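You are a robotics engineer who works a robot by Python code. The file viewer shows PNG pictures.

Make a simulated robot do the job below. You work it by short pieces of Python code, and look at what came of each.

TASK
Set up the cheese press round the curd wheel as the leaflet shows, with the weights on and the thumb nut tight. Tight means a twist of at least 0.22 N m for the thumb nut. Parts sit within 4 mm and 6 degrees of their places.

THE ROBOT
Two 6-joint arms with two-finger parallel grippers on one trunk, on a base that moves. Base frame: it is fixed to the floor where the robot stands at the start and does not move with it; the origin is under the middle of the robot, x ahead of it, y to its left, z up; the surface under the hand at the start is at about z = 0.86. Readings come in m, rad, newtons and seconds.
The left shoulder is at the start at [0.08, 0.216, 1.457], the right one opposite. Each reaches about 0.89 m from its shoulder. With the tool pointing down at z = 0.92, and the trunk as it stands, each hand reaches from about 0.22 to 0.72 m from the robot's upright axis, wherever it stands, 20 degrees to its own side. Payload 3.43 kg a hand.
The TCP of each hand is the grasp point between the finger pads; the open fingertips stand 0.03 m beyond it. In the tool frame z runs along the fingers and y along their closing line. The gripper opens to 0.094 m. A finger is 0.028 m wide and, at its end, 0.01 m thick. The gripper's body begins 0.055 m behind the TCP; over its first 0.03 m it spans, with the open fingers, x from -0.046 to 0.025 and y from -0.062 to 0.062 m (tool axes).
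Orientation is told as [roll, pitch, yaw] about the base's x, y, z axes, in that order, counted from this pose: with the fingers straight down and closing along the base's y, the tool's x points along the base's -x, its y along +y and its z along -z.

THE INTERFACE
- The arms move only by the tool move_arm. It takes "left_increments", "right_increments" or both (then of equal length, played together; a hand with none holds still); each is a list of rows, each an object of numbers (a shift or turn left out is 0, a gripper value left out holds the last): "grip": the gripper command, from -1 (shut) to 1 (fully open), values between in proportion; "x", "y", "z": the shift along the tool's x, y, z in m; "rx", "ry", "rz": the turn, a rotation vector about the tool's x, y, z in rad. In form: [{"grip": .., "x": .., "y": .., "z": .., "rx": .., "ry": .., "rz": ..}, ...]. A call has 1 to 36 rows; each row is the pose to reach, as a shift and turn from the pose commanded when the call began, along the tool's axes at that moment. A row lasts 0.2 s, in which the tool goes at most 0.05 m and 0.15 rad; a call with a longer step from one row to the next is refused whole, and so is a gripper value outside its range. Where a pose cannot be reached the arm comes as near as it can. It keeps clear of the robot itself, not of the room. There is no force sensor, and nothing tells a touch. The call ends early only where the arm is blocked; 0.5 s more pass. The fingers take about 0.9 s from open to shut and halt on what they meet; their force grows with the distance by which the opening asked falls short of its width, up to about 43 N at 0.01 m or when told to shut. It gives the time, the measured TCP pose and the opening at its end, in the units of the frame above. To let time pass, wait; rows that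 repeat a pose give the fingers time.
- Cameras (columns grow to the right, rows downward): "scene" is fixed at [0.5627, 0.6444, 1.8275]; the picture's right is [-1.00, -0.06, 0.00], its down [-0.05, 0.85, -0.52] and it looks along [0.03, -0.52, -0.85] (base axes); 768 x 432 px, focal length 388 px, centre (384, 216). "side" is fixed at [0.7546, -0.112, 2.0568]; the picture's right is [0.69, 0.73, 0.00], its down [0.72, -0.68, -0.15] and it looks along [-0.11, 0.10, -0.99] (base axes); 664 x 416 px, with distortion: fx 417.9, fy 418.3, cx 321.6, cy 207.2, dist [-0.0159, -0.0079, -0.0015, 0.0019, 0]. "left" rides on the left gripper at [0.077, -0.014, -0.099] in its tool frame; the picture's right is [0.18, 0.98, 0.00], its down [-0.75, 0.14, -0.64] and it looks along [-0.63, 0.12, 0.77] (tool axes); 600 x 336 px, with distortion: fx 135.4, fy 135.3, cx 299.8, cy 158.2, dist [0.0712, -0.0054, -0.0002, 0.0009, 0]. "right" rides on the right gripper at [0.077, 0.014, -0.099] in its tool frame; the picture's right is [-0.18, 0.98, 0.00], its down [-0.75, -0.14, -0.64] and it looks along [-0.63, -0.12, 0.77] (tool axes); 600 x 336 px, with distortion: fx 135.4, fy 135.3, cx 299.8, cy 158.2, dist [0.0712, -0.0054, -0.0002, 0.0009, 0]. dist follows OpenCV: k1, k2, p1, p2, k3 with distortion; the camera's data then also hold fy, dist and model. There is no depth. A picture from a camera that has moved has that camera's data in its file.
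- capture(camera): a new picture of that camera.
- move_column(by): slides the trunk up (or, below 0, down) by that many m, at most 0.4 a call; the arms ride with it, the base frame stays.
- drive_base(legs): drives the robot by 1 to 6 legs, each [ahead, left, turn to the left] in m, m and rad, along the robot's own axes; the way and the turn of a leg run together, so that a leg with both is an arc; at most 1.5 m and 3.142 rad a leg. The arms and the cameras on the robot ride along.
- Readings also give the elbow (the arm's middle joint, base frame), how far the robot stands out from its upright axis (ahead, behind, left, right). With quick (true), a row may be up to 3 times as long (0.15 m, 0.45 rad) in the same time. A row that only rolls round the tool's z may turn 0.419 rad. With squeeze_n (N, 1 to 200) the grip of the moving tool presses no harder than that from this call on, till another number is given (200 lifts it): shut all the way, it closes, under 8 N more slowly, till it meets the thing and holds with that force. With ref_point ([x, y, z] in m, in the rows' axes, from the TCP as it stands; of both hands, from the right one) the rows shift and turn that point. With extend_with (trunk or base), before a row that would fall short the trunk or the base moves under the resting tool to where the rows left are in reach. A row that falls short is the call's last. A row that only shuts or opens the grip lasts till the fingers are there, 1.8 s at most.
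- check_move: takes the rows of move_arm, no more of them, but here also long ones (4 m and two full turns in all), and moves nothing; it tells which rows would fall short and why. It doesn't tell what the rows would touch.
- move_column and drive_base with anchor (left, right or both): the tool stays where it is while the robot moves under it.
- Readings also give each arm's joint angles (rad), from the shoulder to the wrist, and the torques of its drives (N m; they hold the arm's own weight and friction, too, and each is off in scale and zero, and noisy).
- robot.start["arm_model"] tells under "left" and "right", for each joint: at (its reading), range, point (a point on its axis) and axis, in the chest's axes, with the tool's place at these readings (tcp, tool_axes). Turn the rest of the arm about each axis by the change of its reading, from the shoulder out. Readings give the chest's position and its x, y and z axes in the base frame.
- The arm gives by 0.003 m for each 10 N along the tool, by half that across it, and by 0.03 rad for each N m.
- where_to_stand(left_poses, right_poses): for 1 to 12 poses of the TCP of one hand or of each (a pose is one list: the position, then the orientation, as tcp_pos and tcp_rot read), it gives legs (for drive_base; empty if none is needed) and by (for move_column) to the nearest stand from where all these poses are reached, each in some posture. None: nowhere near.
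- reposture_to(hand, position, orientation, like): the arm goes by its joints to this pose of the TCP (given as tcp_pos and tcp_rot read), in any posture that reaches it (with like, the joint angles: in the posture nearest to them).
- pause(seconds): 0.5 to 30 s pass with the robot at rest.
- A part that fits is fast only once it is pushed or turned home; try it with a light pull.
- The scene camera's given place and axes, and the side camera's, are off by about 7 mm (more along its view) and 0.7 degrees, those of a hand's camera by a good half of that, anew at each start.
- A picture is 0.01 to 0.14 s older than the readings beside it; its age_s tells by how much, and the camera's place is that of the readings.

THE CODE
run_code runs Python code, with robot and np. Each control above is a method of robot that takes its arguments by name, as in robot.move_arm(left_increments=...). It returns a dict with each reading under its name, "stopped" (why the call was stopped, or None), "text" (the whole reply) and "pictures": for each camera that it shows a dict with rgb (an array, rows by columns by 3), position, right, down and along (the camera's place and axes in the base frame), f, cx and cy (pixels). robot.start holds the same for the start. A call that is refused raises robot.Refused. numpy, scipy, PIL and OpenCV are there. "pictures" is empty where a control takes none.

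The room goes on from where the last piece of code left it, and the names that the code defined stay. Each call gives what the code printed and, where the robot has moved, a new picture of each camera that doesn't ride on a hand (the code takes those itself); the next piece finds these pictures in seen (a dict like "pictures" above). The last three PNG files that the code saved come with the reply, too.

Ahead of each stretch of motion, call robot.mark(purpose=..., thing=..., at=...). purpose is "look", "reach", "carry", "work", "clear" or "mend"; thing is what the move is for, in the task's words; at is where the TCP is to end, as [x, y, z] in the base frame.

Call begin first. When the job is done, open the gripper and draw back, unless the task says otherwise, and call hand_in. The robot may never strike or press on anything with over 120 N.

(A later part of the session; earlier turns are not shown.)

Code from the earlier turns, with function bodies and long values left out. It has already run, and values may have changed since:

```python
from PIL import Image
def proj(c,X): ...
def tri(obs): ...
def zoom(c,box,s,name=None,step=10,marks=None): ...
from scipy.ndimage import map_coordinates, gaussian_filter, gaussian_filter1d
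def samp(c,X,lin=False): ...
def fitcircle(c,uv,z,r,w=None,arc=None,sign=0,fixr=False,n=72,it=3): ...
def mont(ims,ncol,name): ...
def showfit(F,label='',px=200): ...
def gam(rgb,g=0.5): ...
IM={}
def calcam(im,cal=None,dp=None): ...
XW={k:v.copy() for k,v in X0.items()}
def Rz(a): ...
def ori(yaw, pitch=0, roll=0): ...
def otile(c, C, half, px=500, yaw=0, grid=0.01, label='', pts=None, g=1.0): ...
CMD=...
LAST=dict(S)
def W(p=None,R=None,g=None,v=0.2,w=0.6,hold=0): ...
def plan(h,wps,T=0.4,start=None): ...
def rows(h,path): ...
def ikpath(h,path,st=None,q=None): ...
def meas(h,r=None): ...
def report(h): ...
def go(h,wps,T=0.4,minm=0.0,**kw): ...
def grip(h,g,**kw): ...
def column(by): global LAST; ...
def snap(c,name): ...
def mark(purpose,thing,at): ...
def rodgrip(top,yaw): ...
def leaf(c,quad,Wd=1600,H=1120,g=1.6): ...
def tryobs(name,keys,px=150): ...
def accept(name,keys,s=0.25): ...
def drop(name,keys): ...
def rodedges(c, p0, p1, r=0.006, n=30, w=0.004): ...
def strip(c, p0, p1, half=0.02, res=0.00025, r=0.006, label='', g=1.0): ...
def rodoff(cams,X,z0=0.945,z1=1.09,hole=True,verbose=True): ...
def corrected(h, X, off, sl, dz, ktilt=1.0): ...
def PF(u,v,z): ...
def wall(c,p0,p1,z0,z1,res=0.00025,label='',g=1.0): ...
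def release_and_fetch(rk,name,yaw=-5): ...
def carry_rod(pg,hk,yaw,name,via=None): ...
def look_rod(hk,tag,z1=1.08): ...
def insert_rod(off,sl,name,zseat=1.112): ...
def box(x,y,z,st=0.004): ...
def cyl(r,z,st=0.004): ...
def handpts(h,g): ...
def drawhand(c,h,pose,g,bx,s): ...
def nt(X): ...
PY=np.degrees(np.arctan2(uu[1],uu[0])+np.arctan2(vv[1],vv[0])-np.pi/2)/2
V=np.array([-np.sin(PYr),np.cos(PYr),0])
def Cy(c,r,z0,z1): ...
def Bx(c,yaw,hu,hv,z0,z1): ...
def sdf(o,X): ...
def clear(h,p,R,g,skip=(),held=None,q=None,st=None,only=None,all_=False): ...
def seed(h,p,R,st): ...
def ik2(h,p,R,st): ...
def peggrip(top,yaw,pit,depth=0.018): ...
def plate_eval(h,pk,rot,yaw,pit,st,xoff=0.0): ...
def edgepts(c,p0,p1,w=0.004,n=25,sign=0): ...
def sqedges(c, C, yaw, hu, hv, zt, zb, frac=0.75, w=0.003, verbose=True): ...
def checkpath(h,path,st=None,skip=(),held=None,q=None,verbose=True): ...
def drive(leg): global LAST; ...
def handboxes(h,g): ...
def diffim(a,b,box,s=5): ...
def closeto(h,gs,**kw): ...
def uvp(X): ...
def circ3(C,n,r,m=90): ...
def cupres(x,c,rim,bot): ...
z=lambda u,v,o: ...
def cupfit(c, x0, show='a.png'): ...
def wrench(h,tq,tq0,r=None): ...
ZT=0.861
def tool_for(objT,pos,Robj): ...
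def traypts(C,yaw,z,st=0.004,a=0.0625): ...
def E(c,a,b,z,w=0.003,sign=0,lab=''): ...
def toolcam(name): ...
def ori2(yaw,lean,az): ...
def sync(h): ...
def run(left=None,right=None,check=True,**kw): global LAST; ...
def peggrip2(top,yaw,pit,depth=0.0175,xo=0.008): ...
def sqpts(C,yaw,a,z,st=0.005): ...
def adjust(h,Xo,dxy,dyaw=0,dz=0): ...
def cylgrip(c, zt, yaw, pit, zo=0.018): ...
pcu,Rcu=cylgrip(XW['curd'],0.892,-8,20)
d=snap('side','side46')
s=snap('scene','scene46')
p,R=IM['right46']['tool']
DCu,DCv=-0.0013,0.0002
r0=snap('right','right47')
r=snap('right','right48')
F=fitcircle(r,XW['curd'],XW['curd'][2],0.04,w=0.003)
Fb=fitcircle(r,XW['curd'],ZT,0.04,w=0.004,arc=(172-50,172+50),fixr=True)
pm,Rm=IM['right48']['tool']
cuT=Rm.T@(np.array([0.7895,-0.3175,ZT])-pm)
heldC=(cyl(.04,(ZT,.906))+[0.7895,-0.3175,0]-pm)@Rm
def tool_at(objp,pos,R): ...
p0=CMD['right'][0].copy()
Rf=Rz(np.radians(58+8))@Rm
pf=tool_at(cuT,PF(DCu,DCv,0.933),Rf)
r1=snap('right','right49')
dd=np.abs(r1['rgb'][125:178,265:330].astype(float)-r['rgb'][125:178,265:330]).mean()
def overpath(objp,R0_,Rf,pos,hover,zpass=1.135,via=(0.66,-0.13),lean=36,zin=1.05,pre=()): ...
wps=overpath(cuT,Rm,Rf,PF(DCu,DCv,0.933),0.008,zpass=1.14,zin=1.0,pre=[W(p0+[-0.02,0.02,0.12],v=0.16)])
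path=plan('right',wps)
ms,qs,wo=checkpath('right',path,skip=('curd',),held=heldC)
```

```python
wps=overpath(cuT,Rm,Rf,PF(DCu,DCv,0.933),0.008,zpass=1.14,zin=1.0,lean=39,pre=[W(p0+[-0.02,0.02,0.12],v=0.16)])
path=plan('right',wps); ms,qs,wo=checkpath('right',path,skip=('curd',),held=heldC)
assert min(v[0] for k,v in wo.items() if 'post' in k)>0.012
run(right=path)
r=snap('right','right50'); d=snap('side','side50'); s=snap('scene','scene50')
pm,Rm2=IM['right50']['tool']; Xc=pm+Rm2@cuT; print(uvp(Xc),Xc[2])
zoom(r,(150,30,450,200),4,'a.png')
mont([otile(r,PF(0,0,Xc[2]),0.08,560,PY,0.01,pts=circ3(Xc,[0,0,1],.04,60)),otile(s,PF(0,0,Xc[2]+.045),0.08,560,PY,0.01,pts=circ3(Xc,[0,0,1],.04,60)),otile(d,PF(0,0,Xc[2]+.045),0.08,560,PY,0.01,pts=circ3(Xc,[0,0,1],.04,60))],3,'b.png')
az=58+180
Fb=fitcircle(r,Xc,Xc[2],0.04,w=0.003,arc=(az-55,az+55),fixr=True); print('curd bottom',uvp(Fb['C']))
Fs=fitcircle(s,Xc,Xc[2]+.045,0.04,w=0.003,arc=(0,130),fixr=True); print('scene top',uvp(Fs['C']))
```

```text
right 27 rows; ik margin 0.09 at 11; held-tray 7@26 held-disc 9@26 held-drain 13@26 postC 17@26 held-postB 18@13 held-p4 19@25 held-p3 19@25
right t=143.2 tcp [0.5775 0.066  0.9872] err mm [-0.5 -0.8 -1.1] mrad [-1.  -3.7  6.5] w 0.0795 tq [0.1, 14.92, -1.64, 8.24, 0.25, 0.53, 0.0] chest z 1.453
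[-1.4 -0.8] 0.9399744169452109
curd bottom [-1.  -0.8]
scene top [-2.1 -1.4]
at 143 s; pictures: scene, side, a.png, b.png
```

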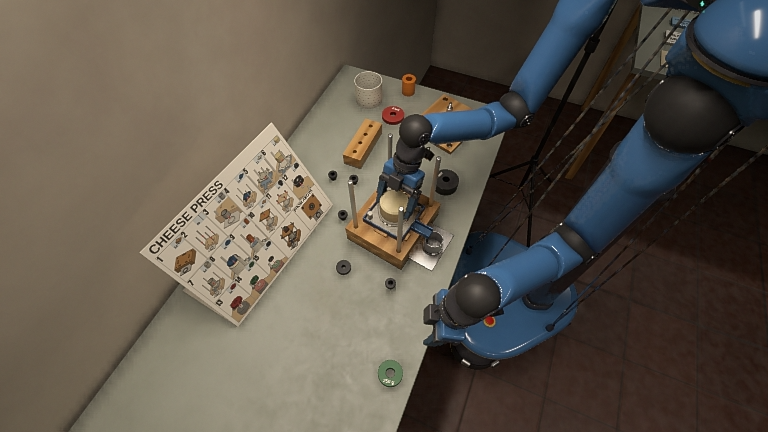

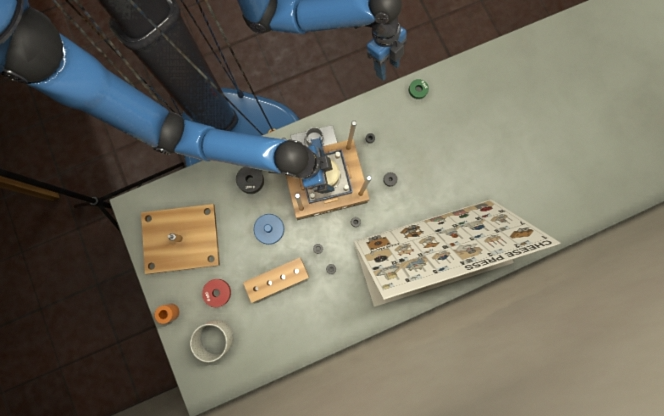

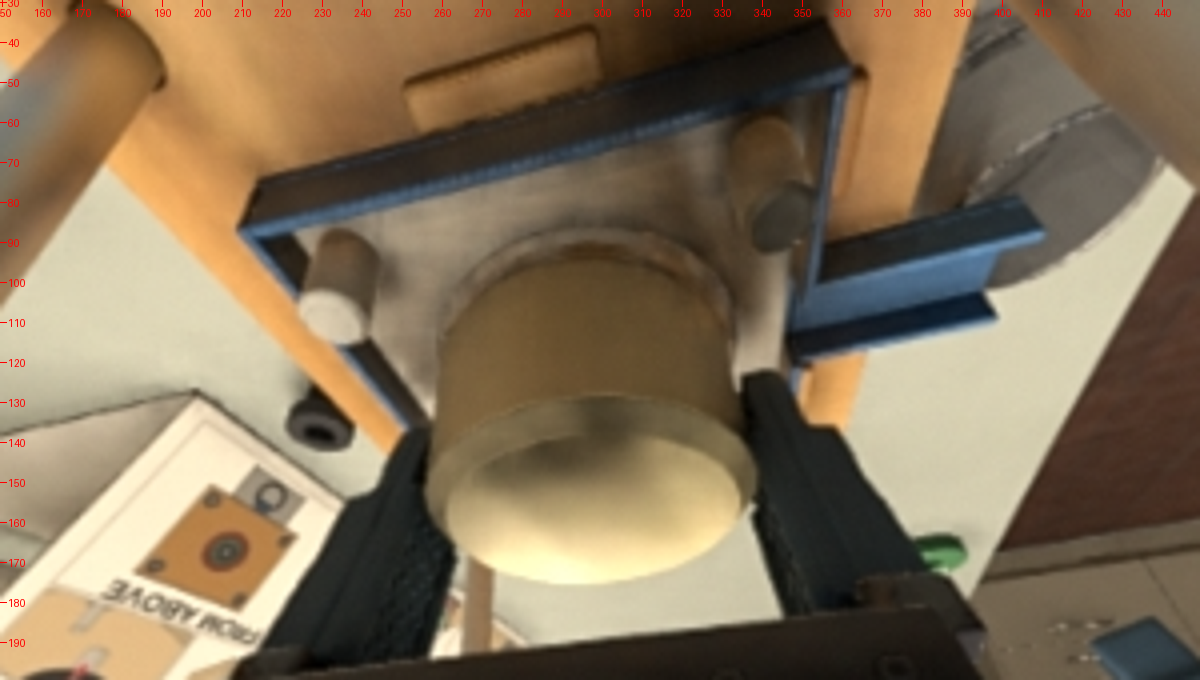

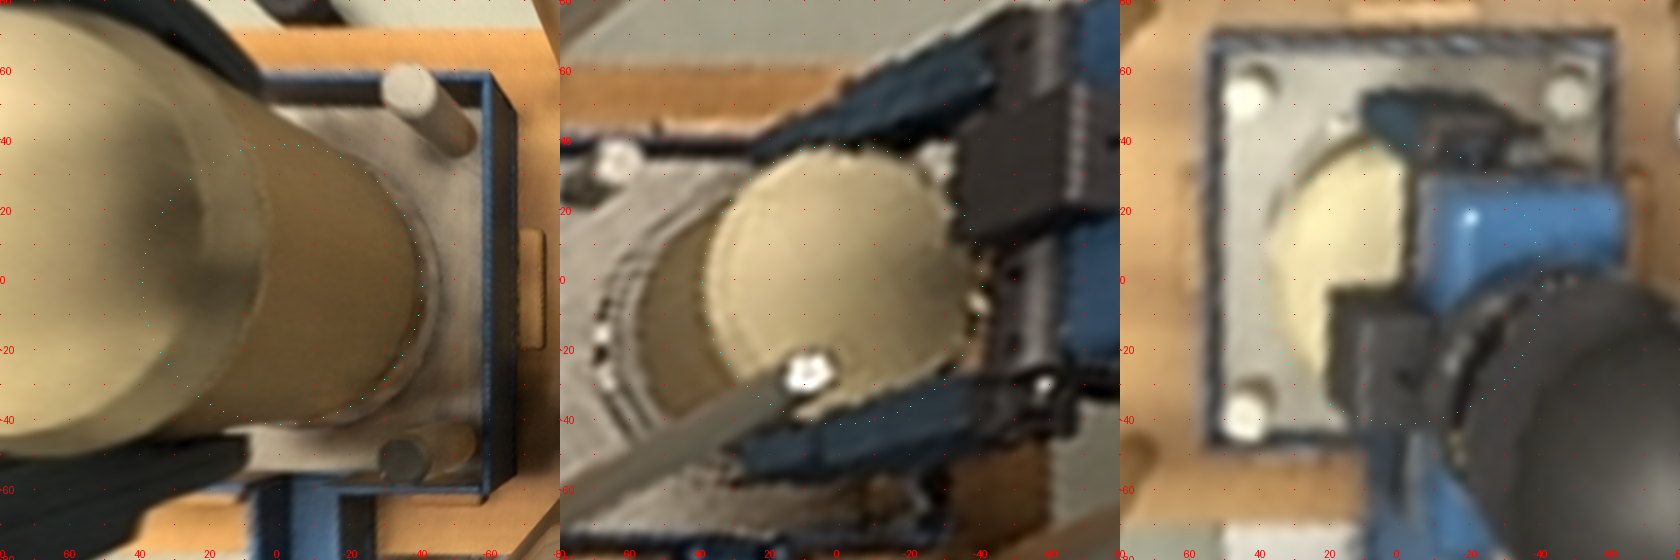

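```python
cR=snap('right','right51'); cS=snap('scene','scene51'); cD=snap('side','side51')
Image.fromarray(cR['rgb']).resize((1500,840),Image.BICUBIC).save('a.png')
Image.fromarray(cS['rgb']).resize((1536,864),Image.BICUBIC).save('b.png')
Image.fromarray(cD['rgb']).resize((1328,832),Image.BICUBIC).save('c.png')
```

```text
at 143 s; pictures: a.png, b.png, c.png
```

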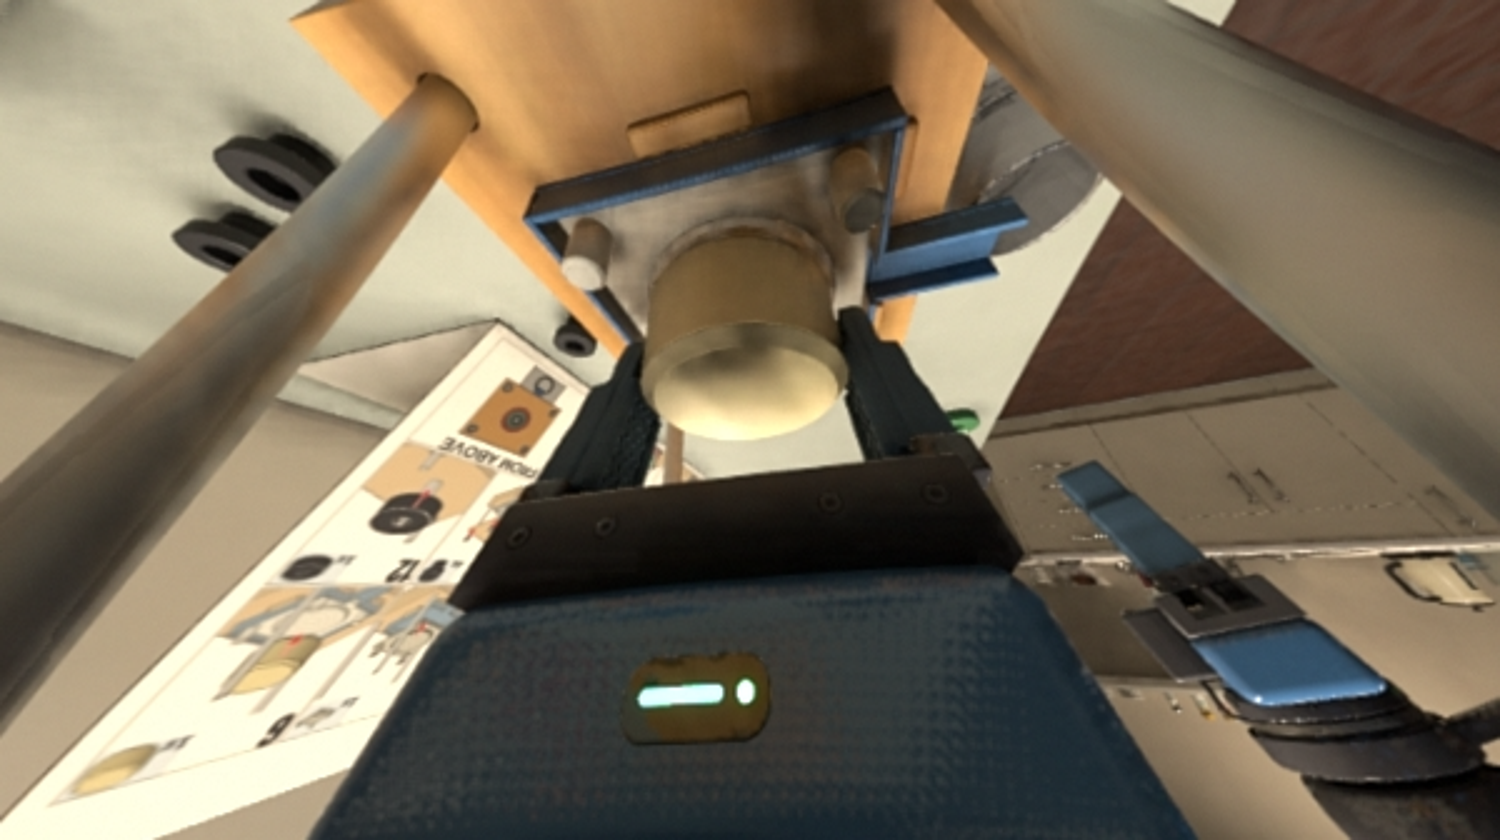

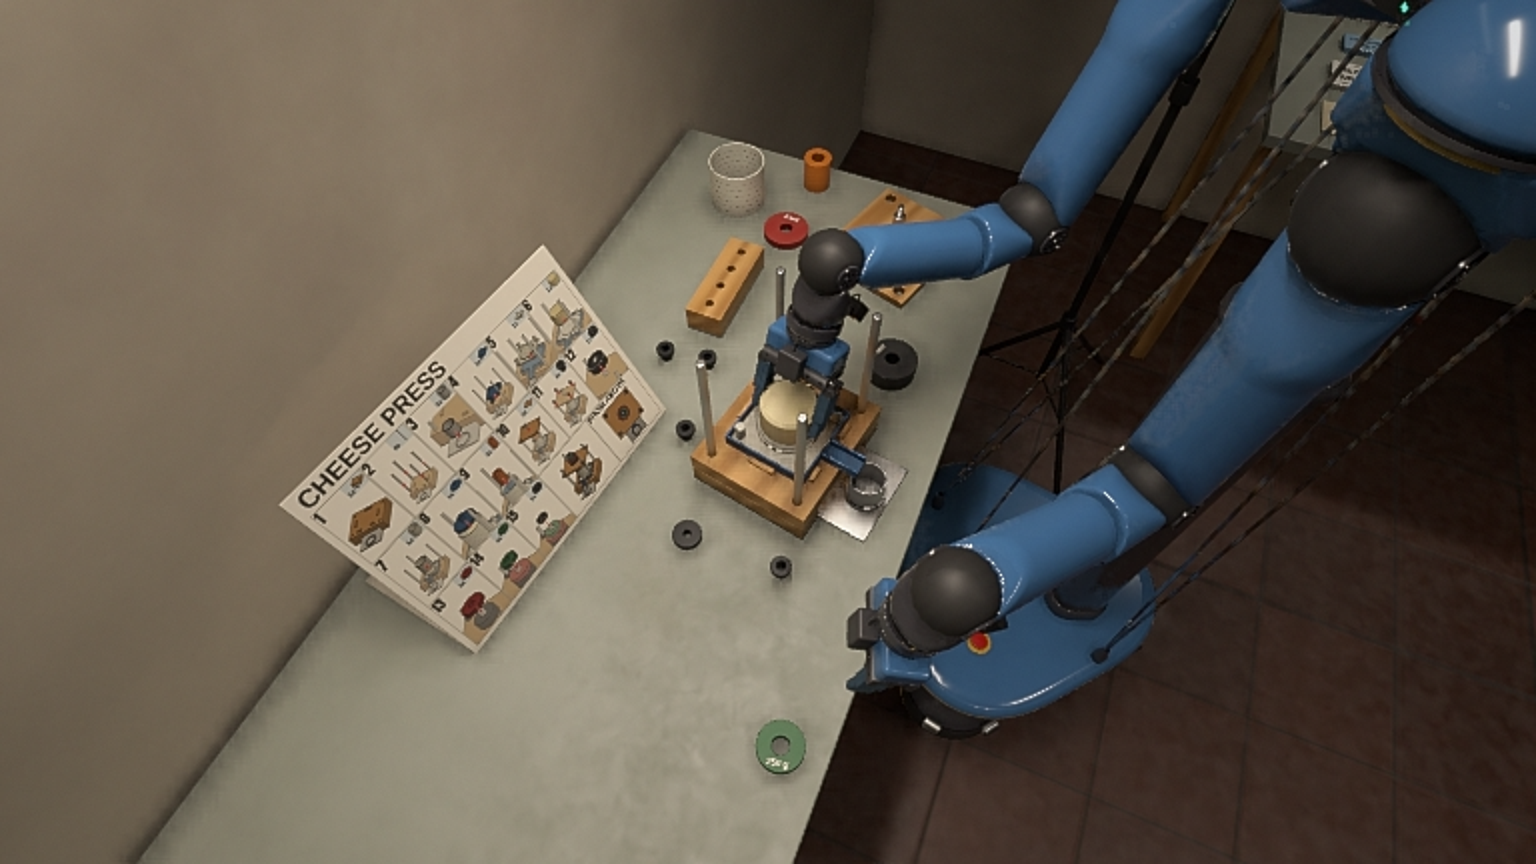

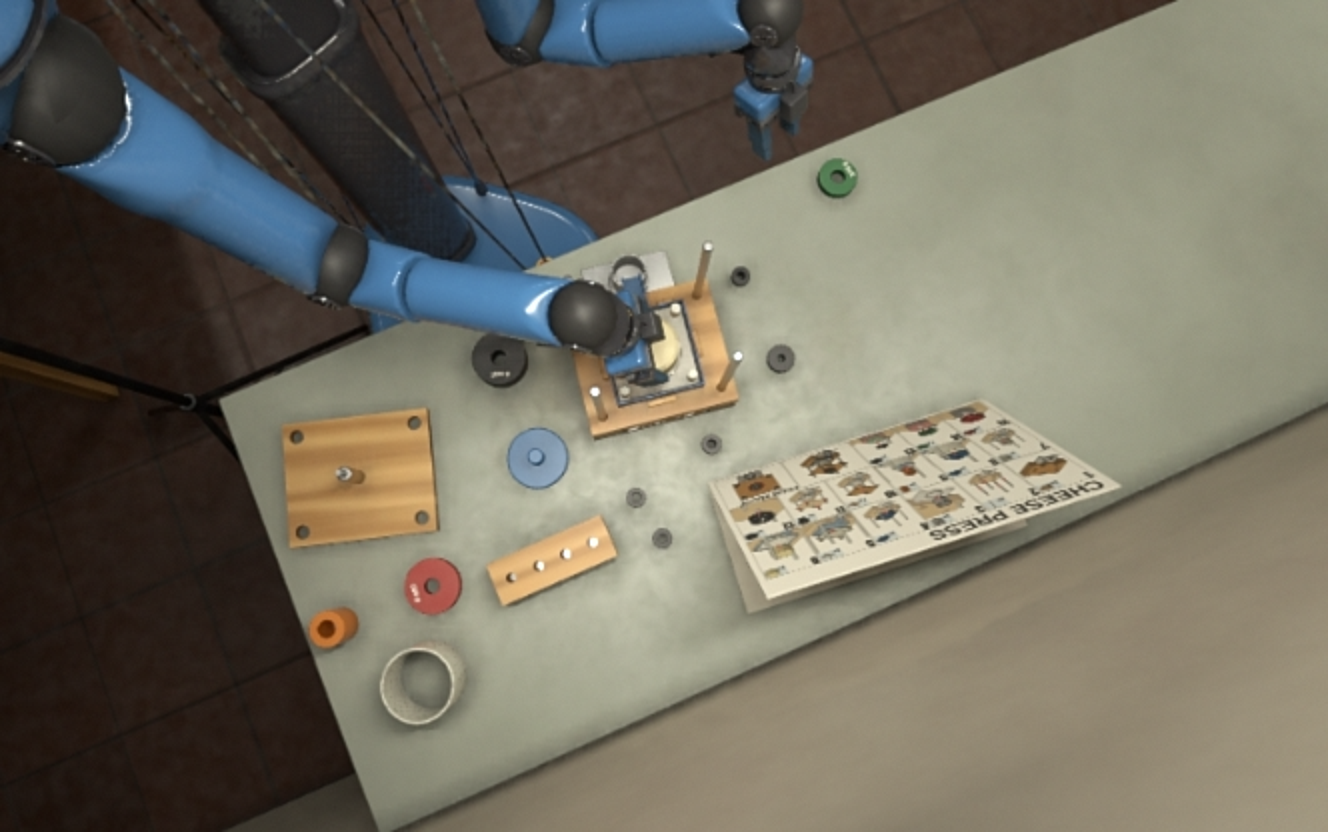

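```python
p,R,g=CMD['right']
p1=p+0.001*V+[0,0,-0.0078]
mark('carry','curd wheel',p1)
tq0=LAST['right_joint torques']
go('right',[W(p+0.001*V+[0,0,-0.003],v=0.03),W(p1,v=0.02)],T=0.2)
print(wrench('right',LAST['right_joint torques'],tq0))
cR=snap('right','right52'); cS=snap('scene','scene52')
DC=PF(-0.0013,0.0002,0.933)
a=zoom(cR,(230,50,370,190),6,marks=proj(cR,circ3(DC,[0,0,1],0.042,40)))
b=zoom(cS,(355,175,435,255),10)
mont([a,b],2,'a.png')
```

```text
right t=143.9 tcp [0.5777 0.0658 0.9832] err mm [-0.8 -1.8  2.8] mrad [ 2.8 -3.3  7.4] w 0.0797 tq [-0.03, 12.29, -1.34, 4.87, -0.08, 0.53, -0.04] chest z 1.4529
(array([-4.3179, -3.1658,  9.6448]), array([ 0.3103, -0.2995, -0.0758]))
at 144 s; pictures: scene, side, a.png
```

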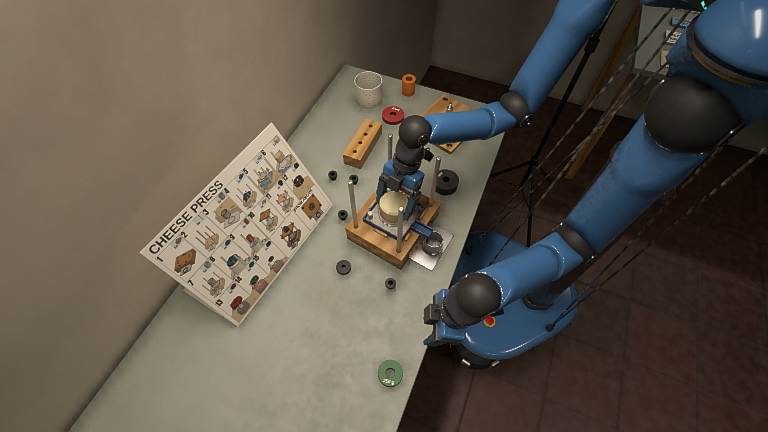

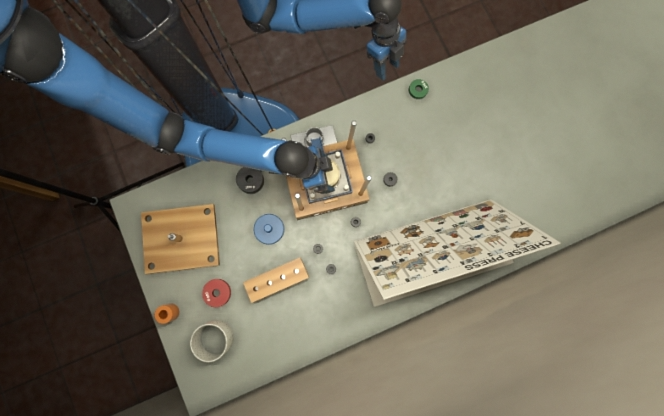

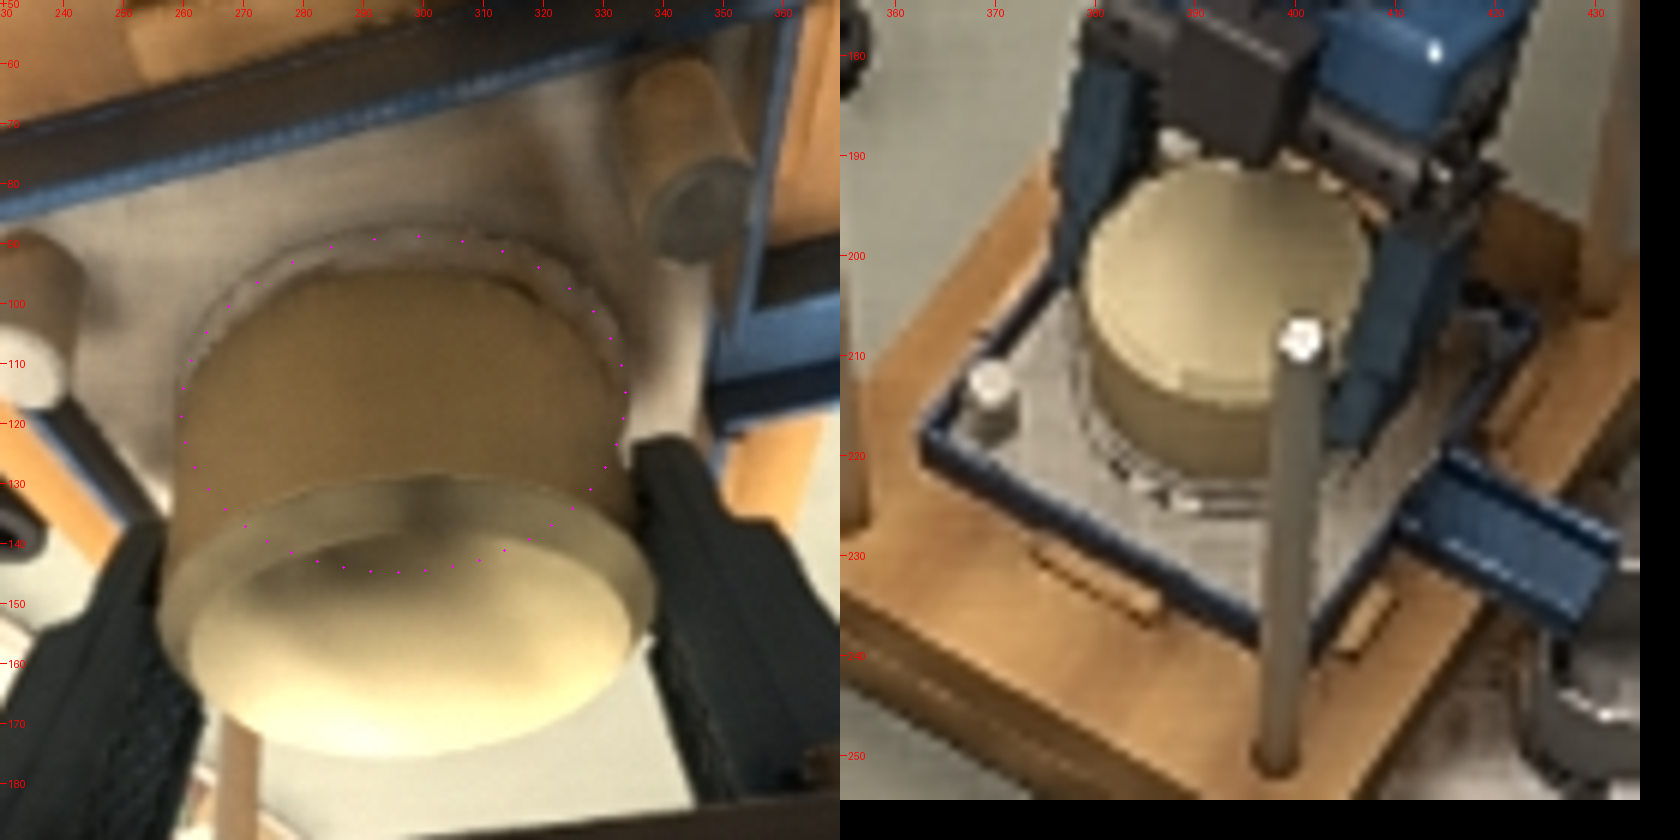

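```python
ims=[]
for n in ['right43','right44','right45','right46','right47','right48','right49','right50','right51','right52']:
    c=calcam(IM[n]); print(n,IM[n]['tool'][0])
    ims.append(Image.fromarray(gam(c['rgb'],0.8)))
mont(ims,3,'a.png')
```

```text
right43 [0.5483 0.1294 0.9845]
right44 [0.5492 0.1312 0.9701]
right45 [0.5494 0.131  0.9695]
right46 [ 0.7825 -0.3166  0.95  ]
right47 [ 0.7838 -0.3177  0.9089]
right48 [ 0.7838 -0.3174  0.9082]
right49 [ 0.7841 -0.3171  0.9389]
right50 [0.5773 0.066  0.9872]
right51 [0.5773 0.066  0.9872]
right52 [0.5774 0.0657 0.983 ]
at 144 s; pictures: a.png
```

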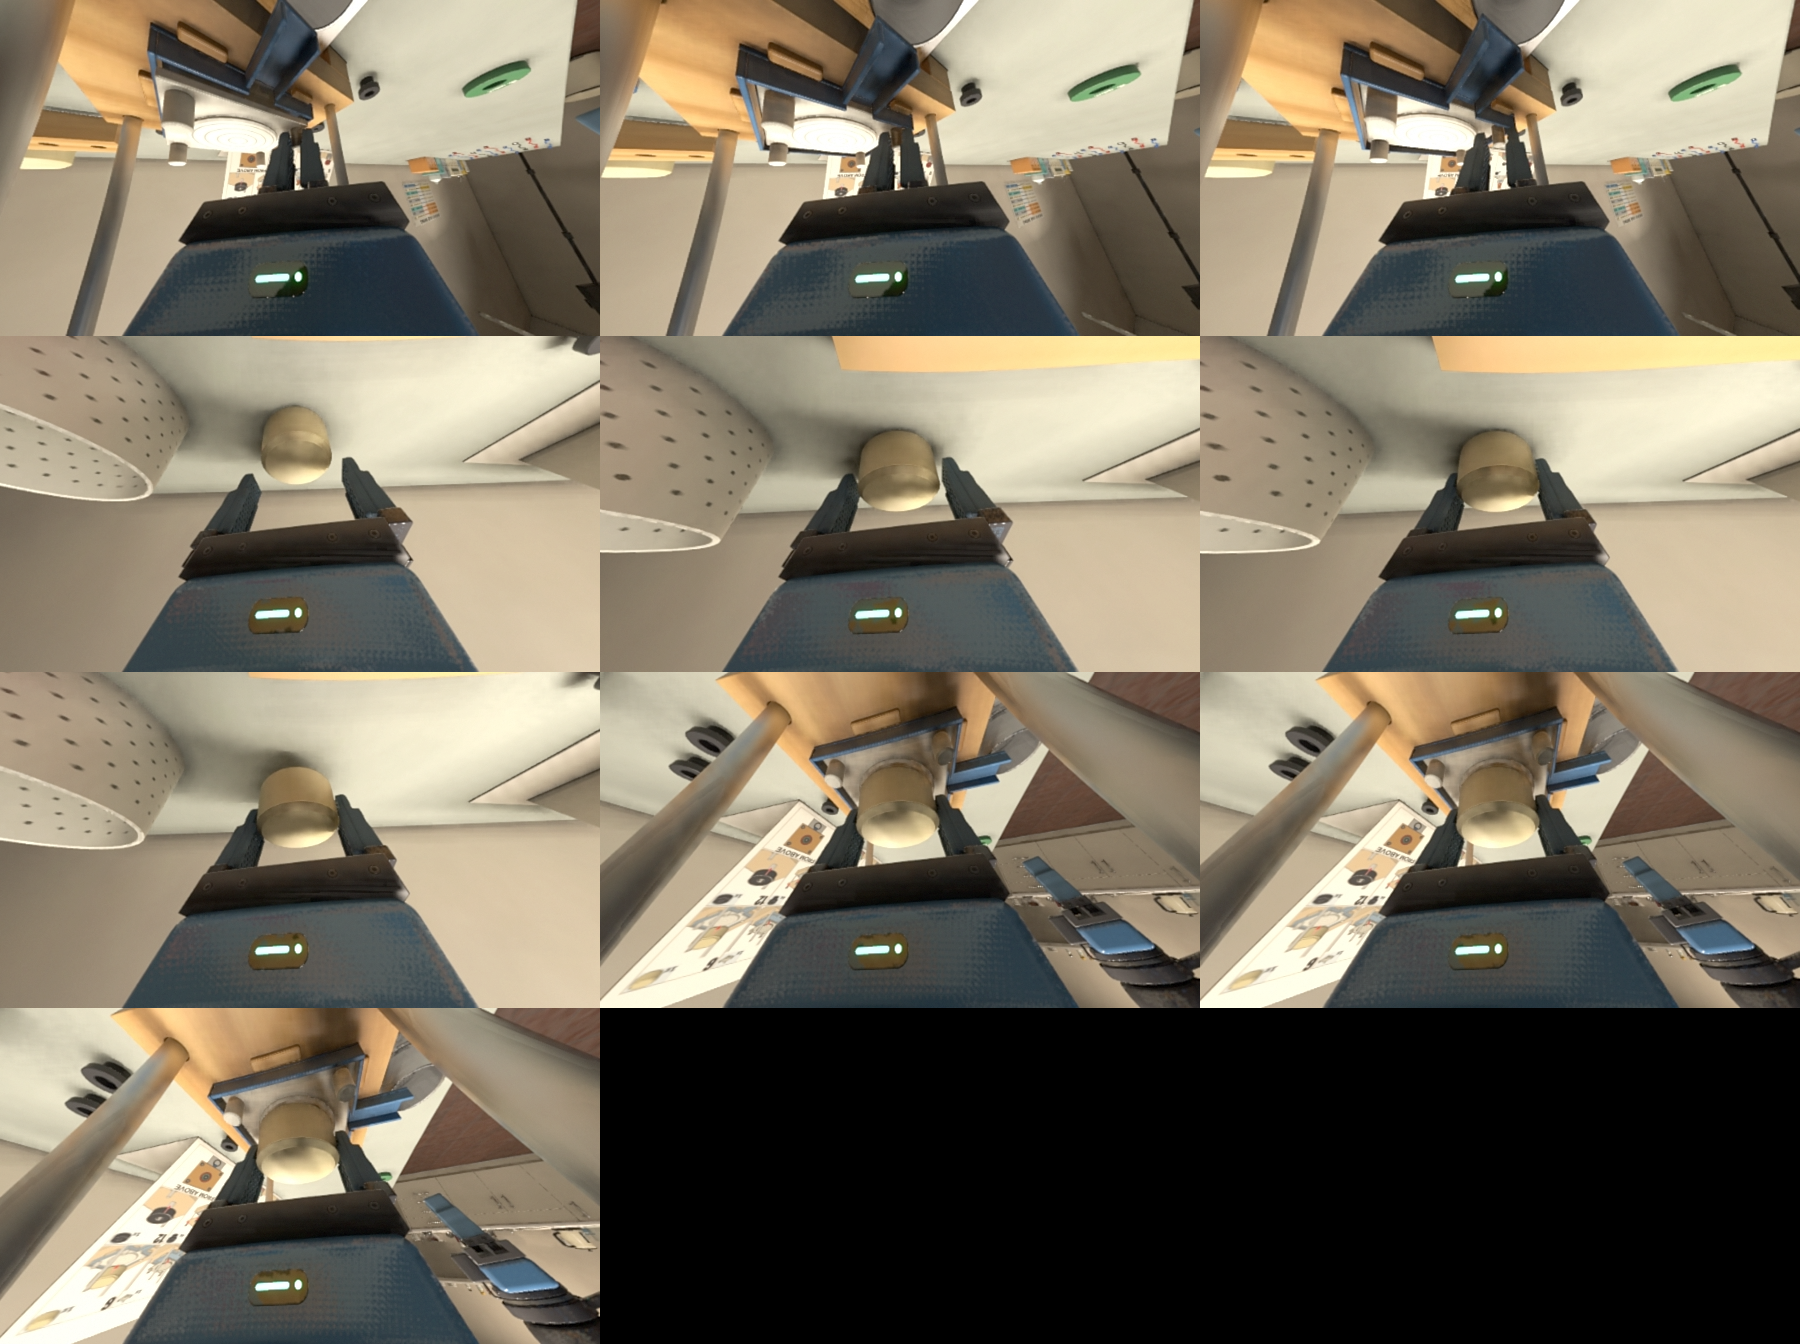

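```python
a=zoom(calcam(IM['right45']),(170,90,300,175),7)
b=zoom(calcam(IM['right43']),(170,90,300,175),7)
c=zoom(calcam(IM['scene46']),(360,185,430,245),10)
d=zoom(calcam(IM['side46']),(295,145,365,205),10)
mont([a,b,c,d],2,'a.png')
```

```text
at 144 s; pictures: a.png
```

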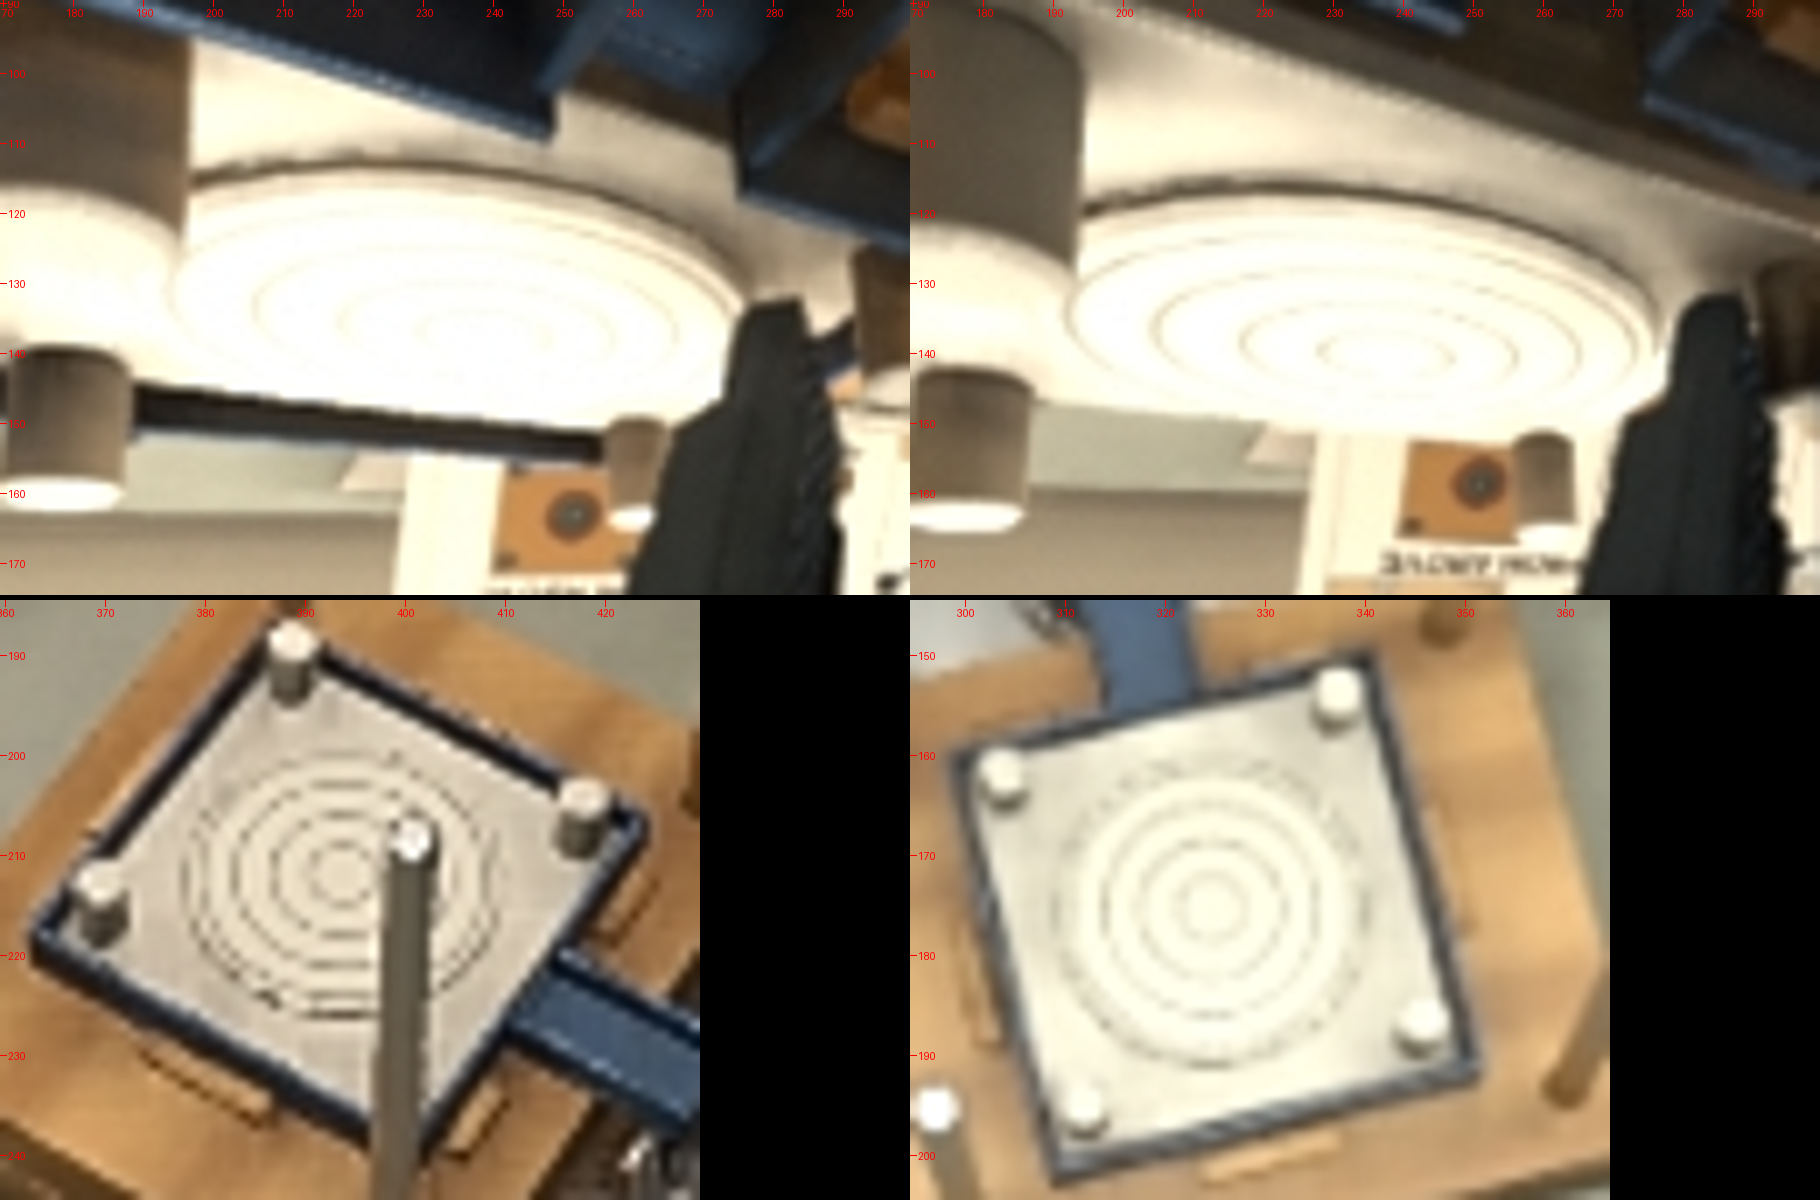

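```python
cS=calcam(IM['scene52']); cS0=calcam(IM['scene46']); cR=calcam(IM['right52'])
ims=[]
for z in (0.933,0.935):
    F0=fitcircle(cS0,DC,z,0.0285,w=0.003,sign=0); print('ring',z,uvp(F0['C']),F0['r'])
# camera azimuth
azR=np.degrees(np.arctan2(*(cR['position']-DC)[1::-1])); azS=np.degrees(np.arctan2(*(cS['position']-DC)[1::-1])); print(azR,azS,cR['position'])
for c,nm in ((cR,'R'),(cS,'S')):
    for z in (0.929,0.935,0.975,0.980):
        ims.append(otile(c,np.r_[DC[:2],z],0.06,450,PY,0.01,nm+' %.3f'%z,pts=circ3(DC,[0,0,1],0.040,60),g=0.7))
mont(ims,4,'a.png')
```

```text
ring 0.933 [-0.  -0.5] 0.027223274912000456
ring 0.935 [-0.7  0.6] 0.027162584198015417
-129.63019489304162 91.19488327465653 [ 0.5059 -0.018   1.0489]
at 144 s; pictures: a.png
```

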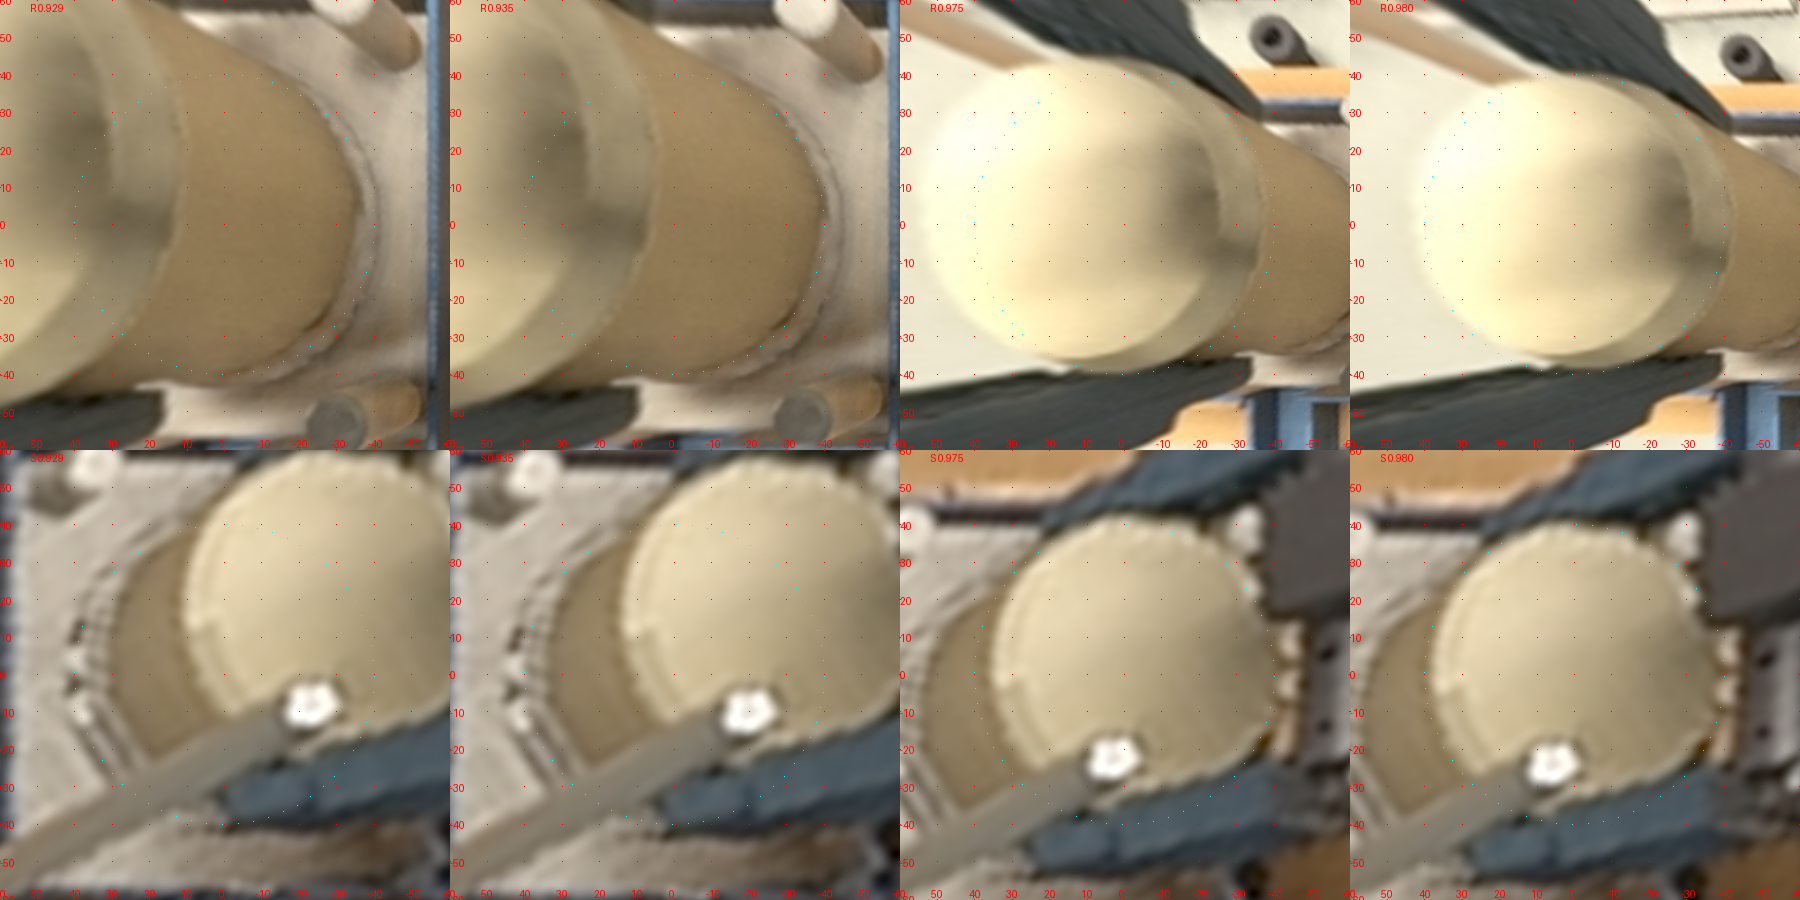

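```python
ims=[zoom(calcam(IM[n]),(245,80,350,185),6) for n in ('right48','right49','right50','right52')]
cD=snap('side','side52')
ims.append(zoom(cD,(300,145,363,208),10)); ims.append(zoom(calcam(IM['scene50']),(362,180,425,243),10))
mont(ims,3,'a.png')
for n in ('right48','right49','right50','right52'):
    p,R=IM[n]['tool']; print(n,p,R[2])
```

```text
right48 [ 0.7838 -0.3174  0.9082] [-0.3386 -0.0004 -0.9409]
right49 [ 0.7841 -0.3171  0.9389] [-0.3411  0.0009 -0.94  ]
right50 [0.5773 0.066  0.9872] [-0.3401 -0.0042 -0.9404]
right52 [0.5774 0.0657 0.983 ] [-0.3431 -0.0015 -0.9393]
at 144 s; pictures: a.png
```

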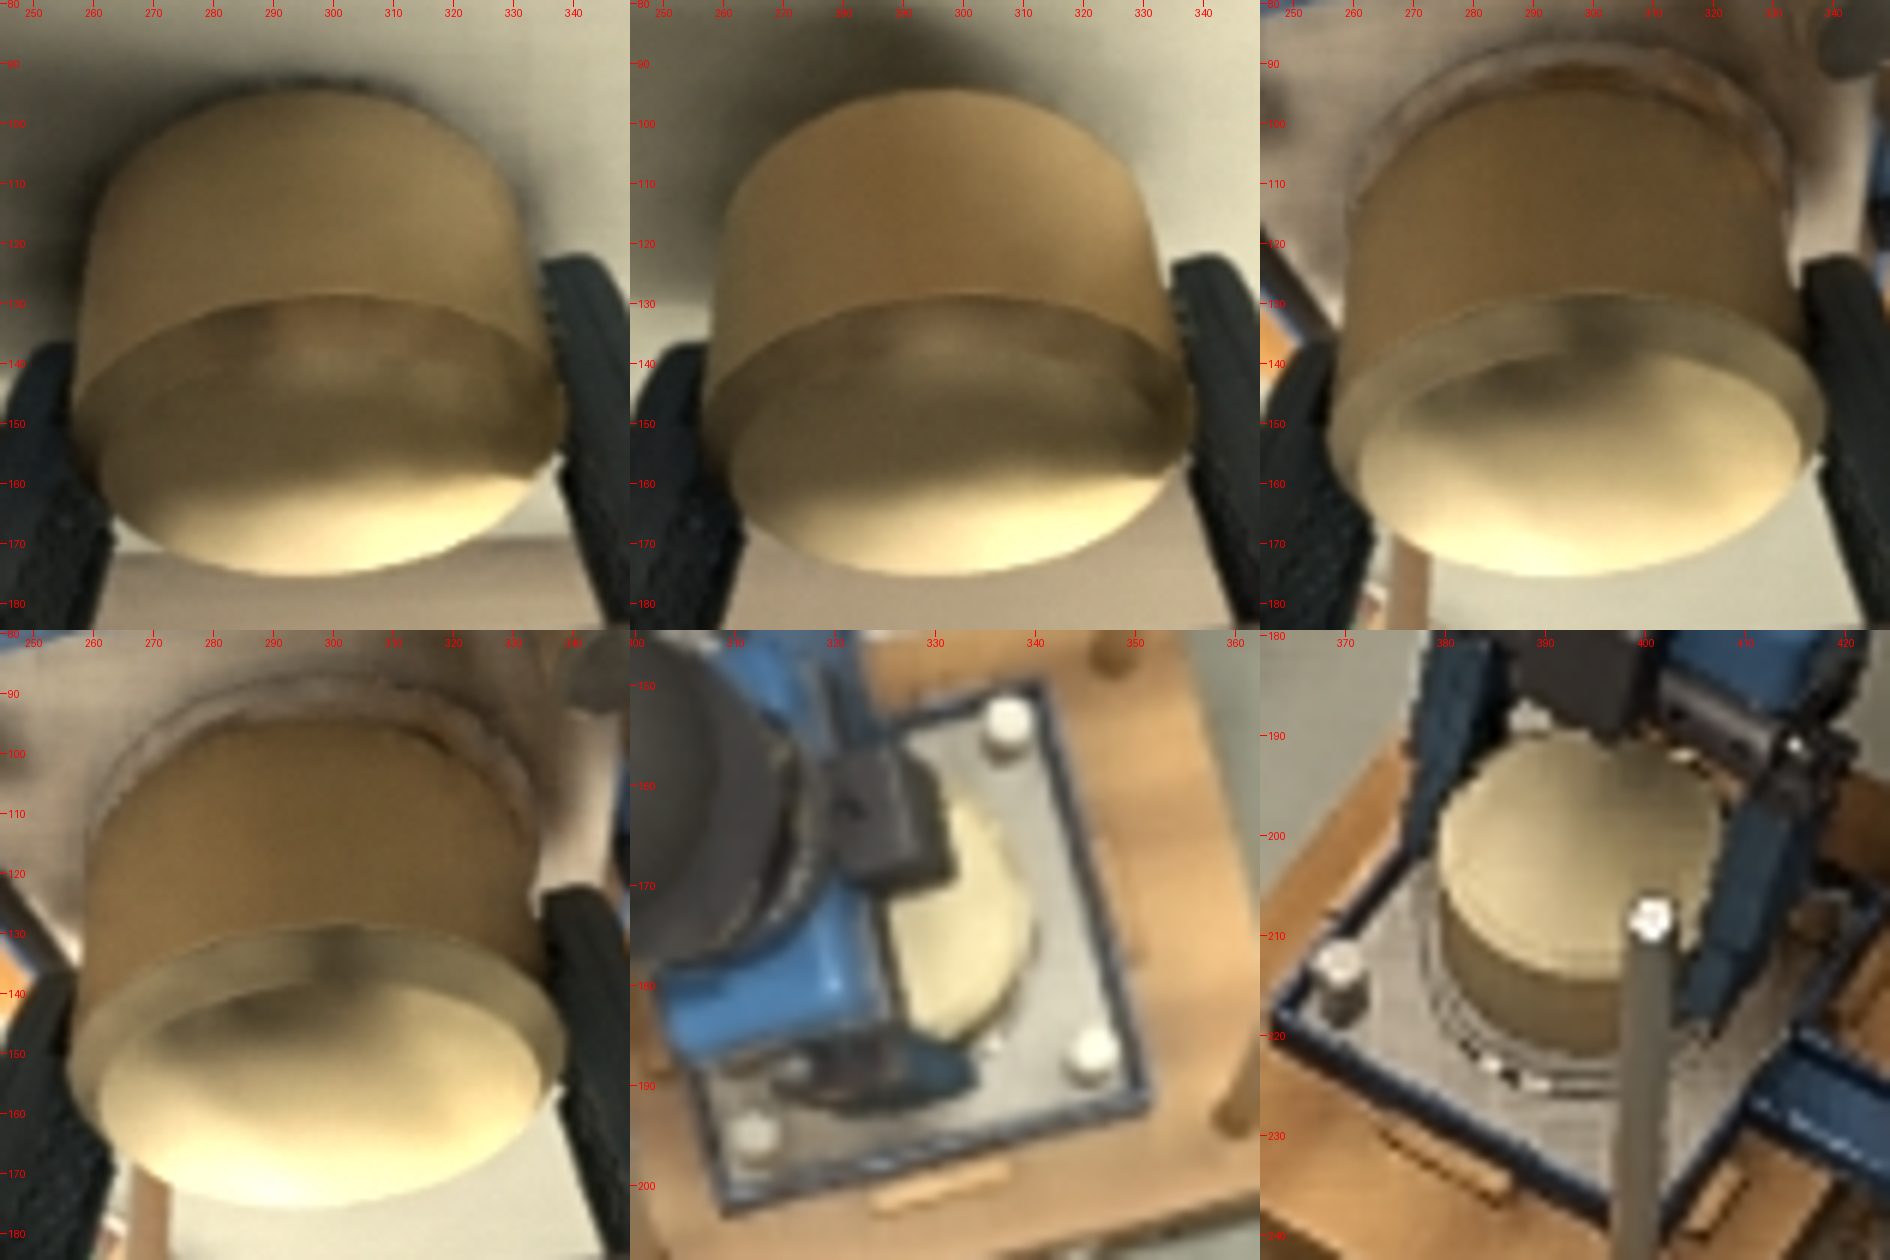

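```python
def edge3(c,X,Nrm,w=0.002,sign=0):
    # X: points (n,3); Nrm: in-space search dirs (n,3) -> offsets along Nrm of strongest edge
    s=np.linspace(-w,w,41); I=samp(c,X[:,None]+Nrm[:,None]*s[None,:,None]); G=gaussian_filter1d(I,2,axis=1,order=1)
    g=np.linalg.norm(G,axis=2) if sign==0 else sign*G.sum(2); j=np.clip(g.argmax(1),1,39); a=np.arange(len(X))
    den=(g[a,j-1]-2*g[a,j]+g[a,j+1]); dj=np.clip(0.5*(g[a,j-1]-g[a,j+1])/np.where(abs(den)>1e-9,den,-1e-9),-1,1)
    ok=(j>1)&(j<39); return (X+Nrm*(s[j]+dj*(s[1]-s[0]))[:,None])[ok]
def azim(c,X): return np.degrees(np.arctan2(*(c['position']-X)[1::-1]))
C0=XW['curd'].copy()
for n in ('right46','right47','right48'):
    c=calcam(IM[n]); az=azim(c,C0); print(n,az,c['position'])
    for lab,z,r,arc in (('top',0.906,0.036,(az-180,az+180)),('cham',0.902,0.040,(az-70,az+70)),('bot',0.865,0.040,(az-60,az+60))):
        for dz in (-0.002,0,0.002):
            F=fitcircle(c,C0,z+dz,r,w=0.003,arc=arc); print('  ',lab,round(z+dz,4),np.round(F['C'][:2],4),'r %.1f rms %.2f'%(F['r']*1e3,F['rms']*1e3))
```

```text
right46 163.341675105332 [ 0.6775 -0.2845  1.0162]
   top 0.904 [ 0.7848 -0.3162] r 35.6 rms 0.61
   top 0.906 [ 0.789  -0.3176] r 39.6 rms 0.47
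   top 0.908 [ 0.7885 -0.3178] r 37.8 rms 0.60
   cham 0.9 [ 0.7933 -0.3186] r 41.1 rms 0.34
   cham 0.902 [ 0.7913 -0.3181] r 40.5 rms 0.36
   cham 0.904 [ 0.7893 -0.3176] r 39.7 rms 0.39
   bot 0.863 [ 0.787  -0.3169] r 37.8 rms 0.44
   bot 0.865 [ 0.7855 -0.3164] r 37.3 rms 0.44
   bot 0.867 [ 0.7841 -0.316 ] r 36.8 rms 0.43
right47 163.70766003651536 [ 0.6788 -0.2857  0.9752]
   top 0.904 [ 0.7901 -0.3181] r 39.9 rms 0.27
   top 0.906 [ 0.7895 -0.3176] r 41.0 rms 0.49
   top 0.908 [ 0.7913 -0.3183] r 35.8 rms 0.34
   cham 0.9 [ 0.7833 -0.3175] r 38.8 rms 0.67
   cham 0.902 [ 0.794  -0.3191] r 41.7 rms 0.32
   cham 0.904 [ 0.7907 -0.318 ] r 40.5 rms 0.24
   bot 0.863 [ 0.7848 -0.3165] r 36.1 rms 0.94
   bot 0.865 [ 0.7893 -0.3183] r 39.8 rms 0.12
   bot 0.867 [ 0.7873 -0.3177] r 39.1 rms 0.12
right48 163.61522819497657 [ 0.6789 -0.2855  0.9747]
   top 0.904 [ 0.7892 -0.318 ] r 39.4 rms 0.32
   top 0.906 [ 0.7894 -0.3172] r 40.7 rms 0.25
   top 0.908 [ 0.7907 -0.319 ] r 35.6 rms 0.30
   cham 0.9 [ 0.7838 -0.3173] r 38.2 rms 0.61
   cham 0.902 [ 0.7932 -0.3197] r 41.5 rms 0.16
   cham 0.904 [ 0.7901 -0.3188] r 40.4 rms 0.16
   bot 0.863 [ 0.7841 -0.3166] r 35.8 rms 0.71
   bot 0.865 [ 0.7888 -0.3189] r 39.8 rms 0.10
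   bot 0.867 [ 0.7867 -0.3183] r 39.0 rms 0.10
at 144 s; pictures: none, as the robot has not moved
```

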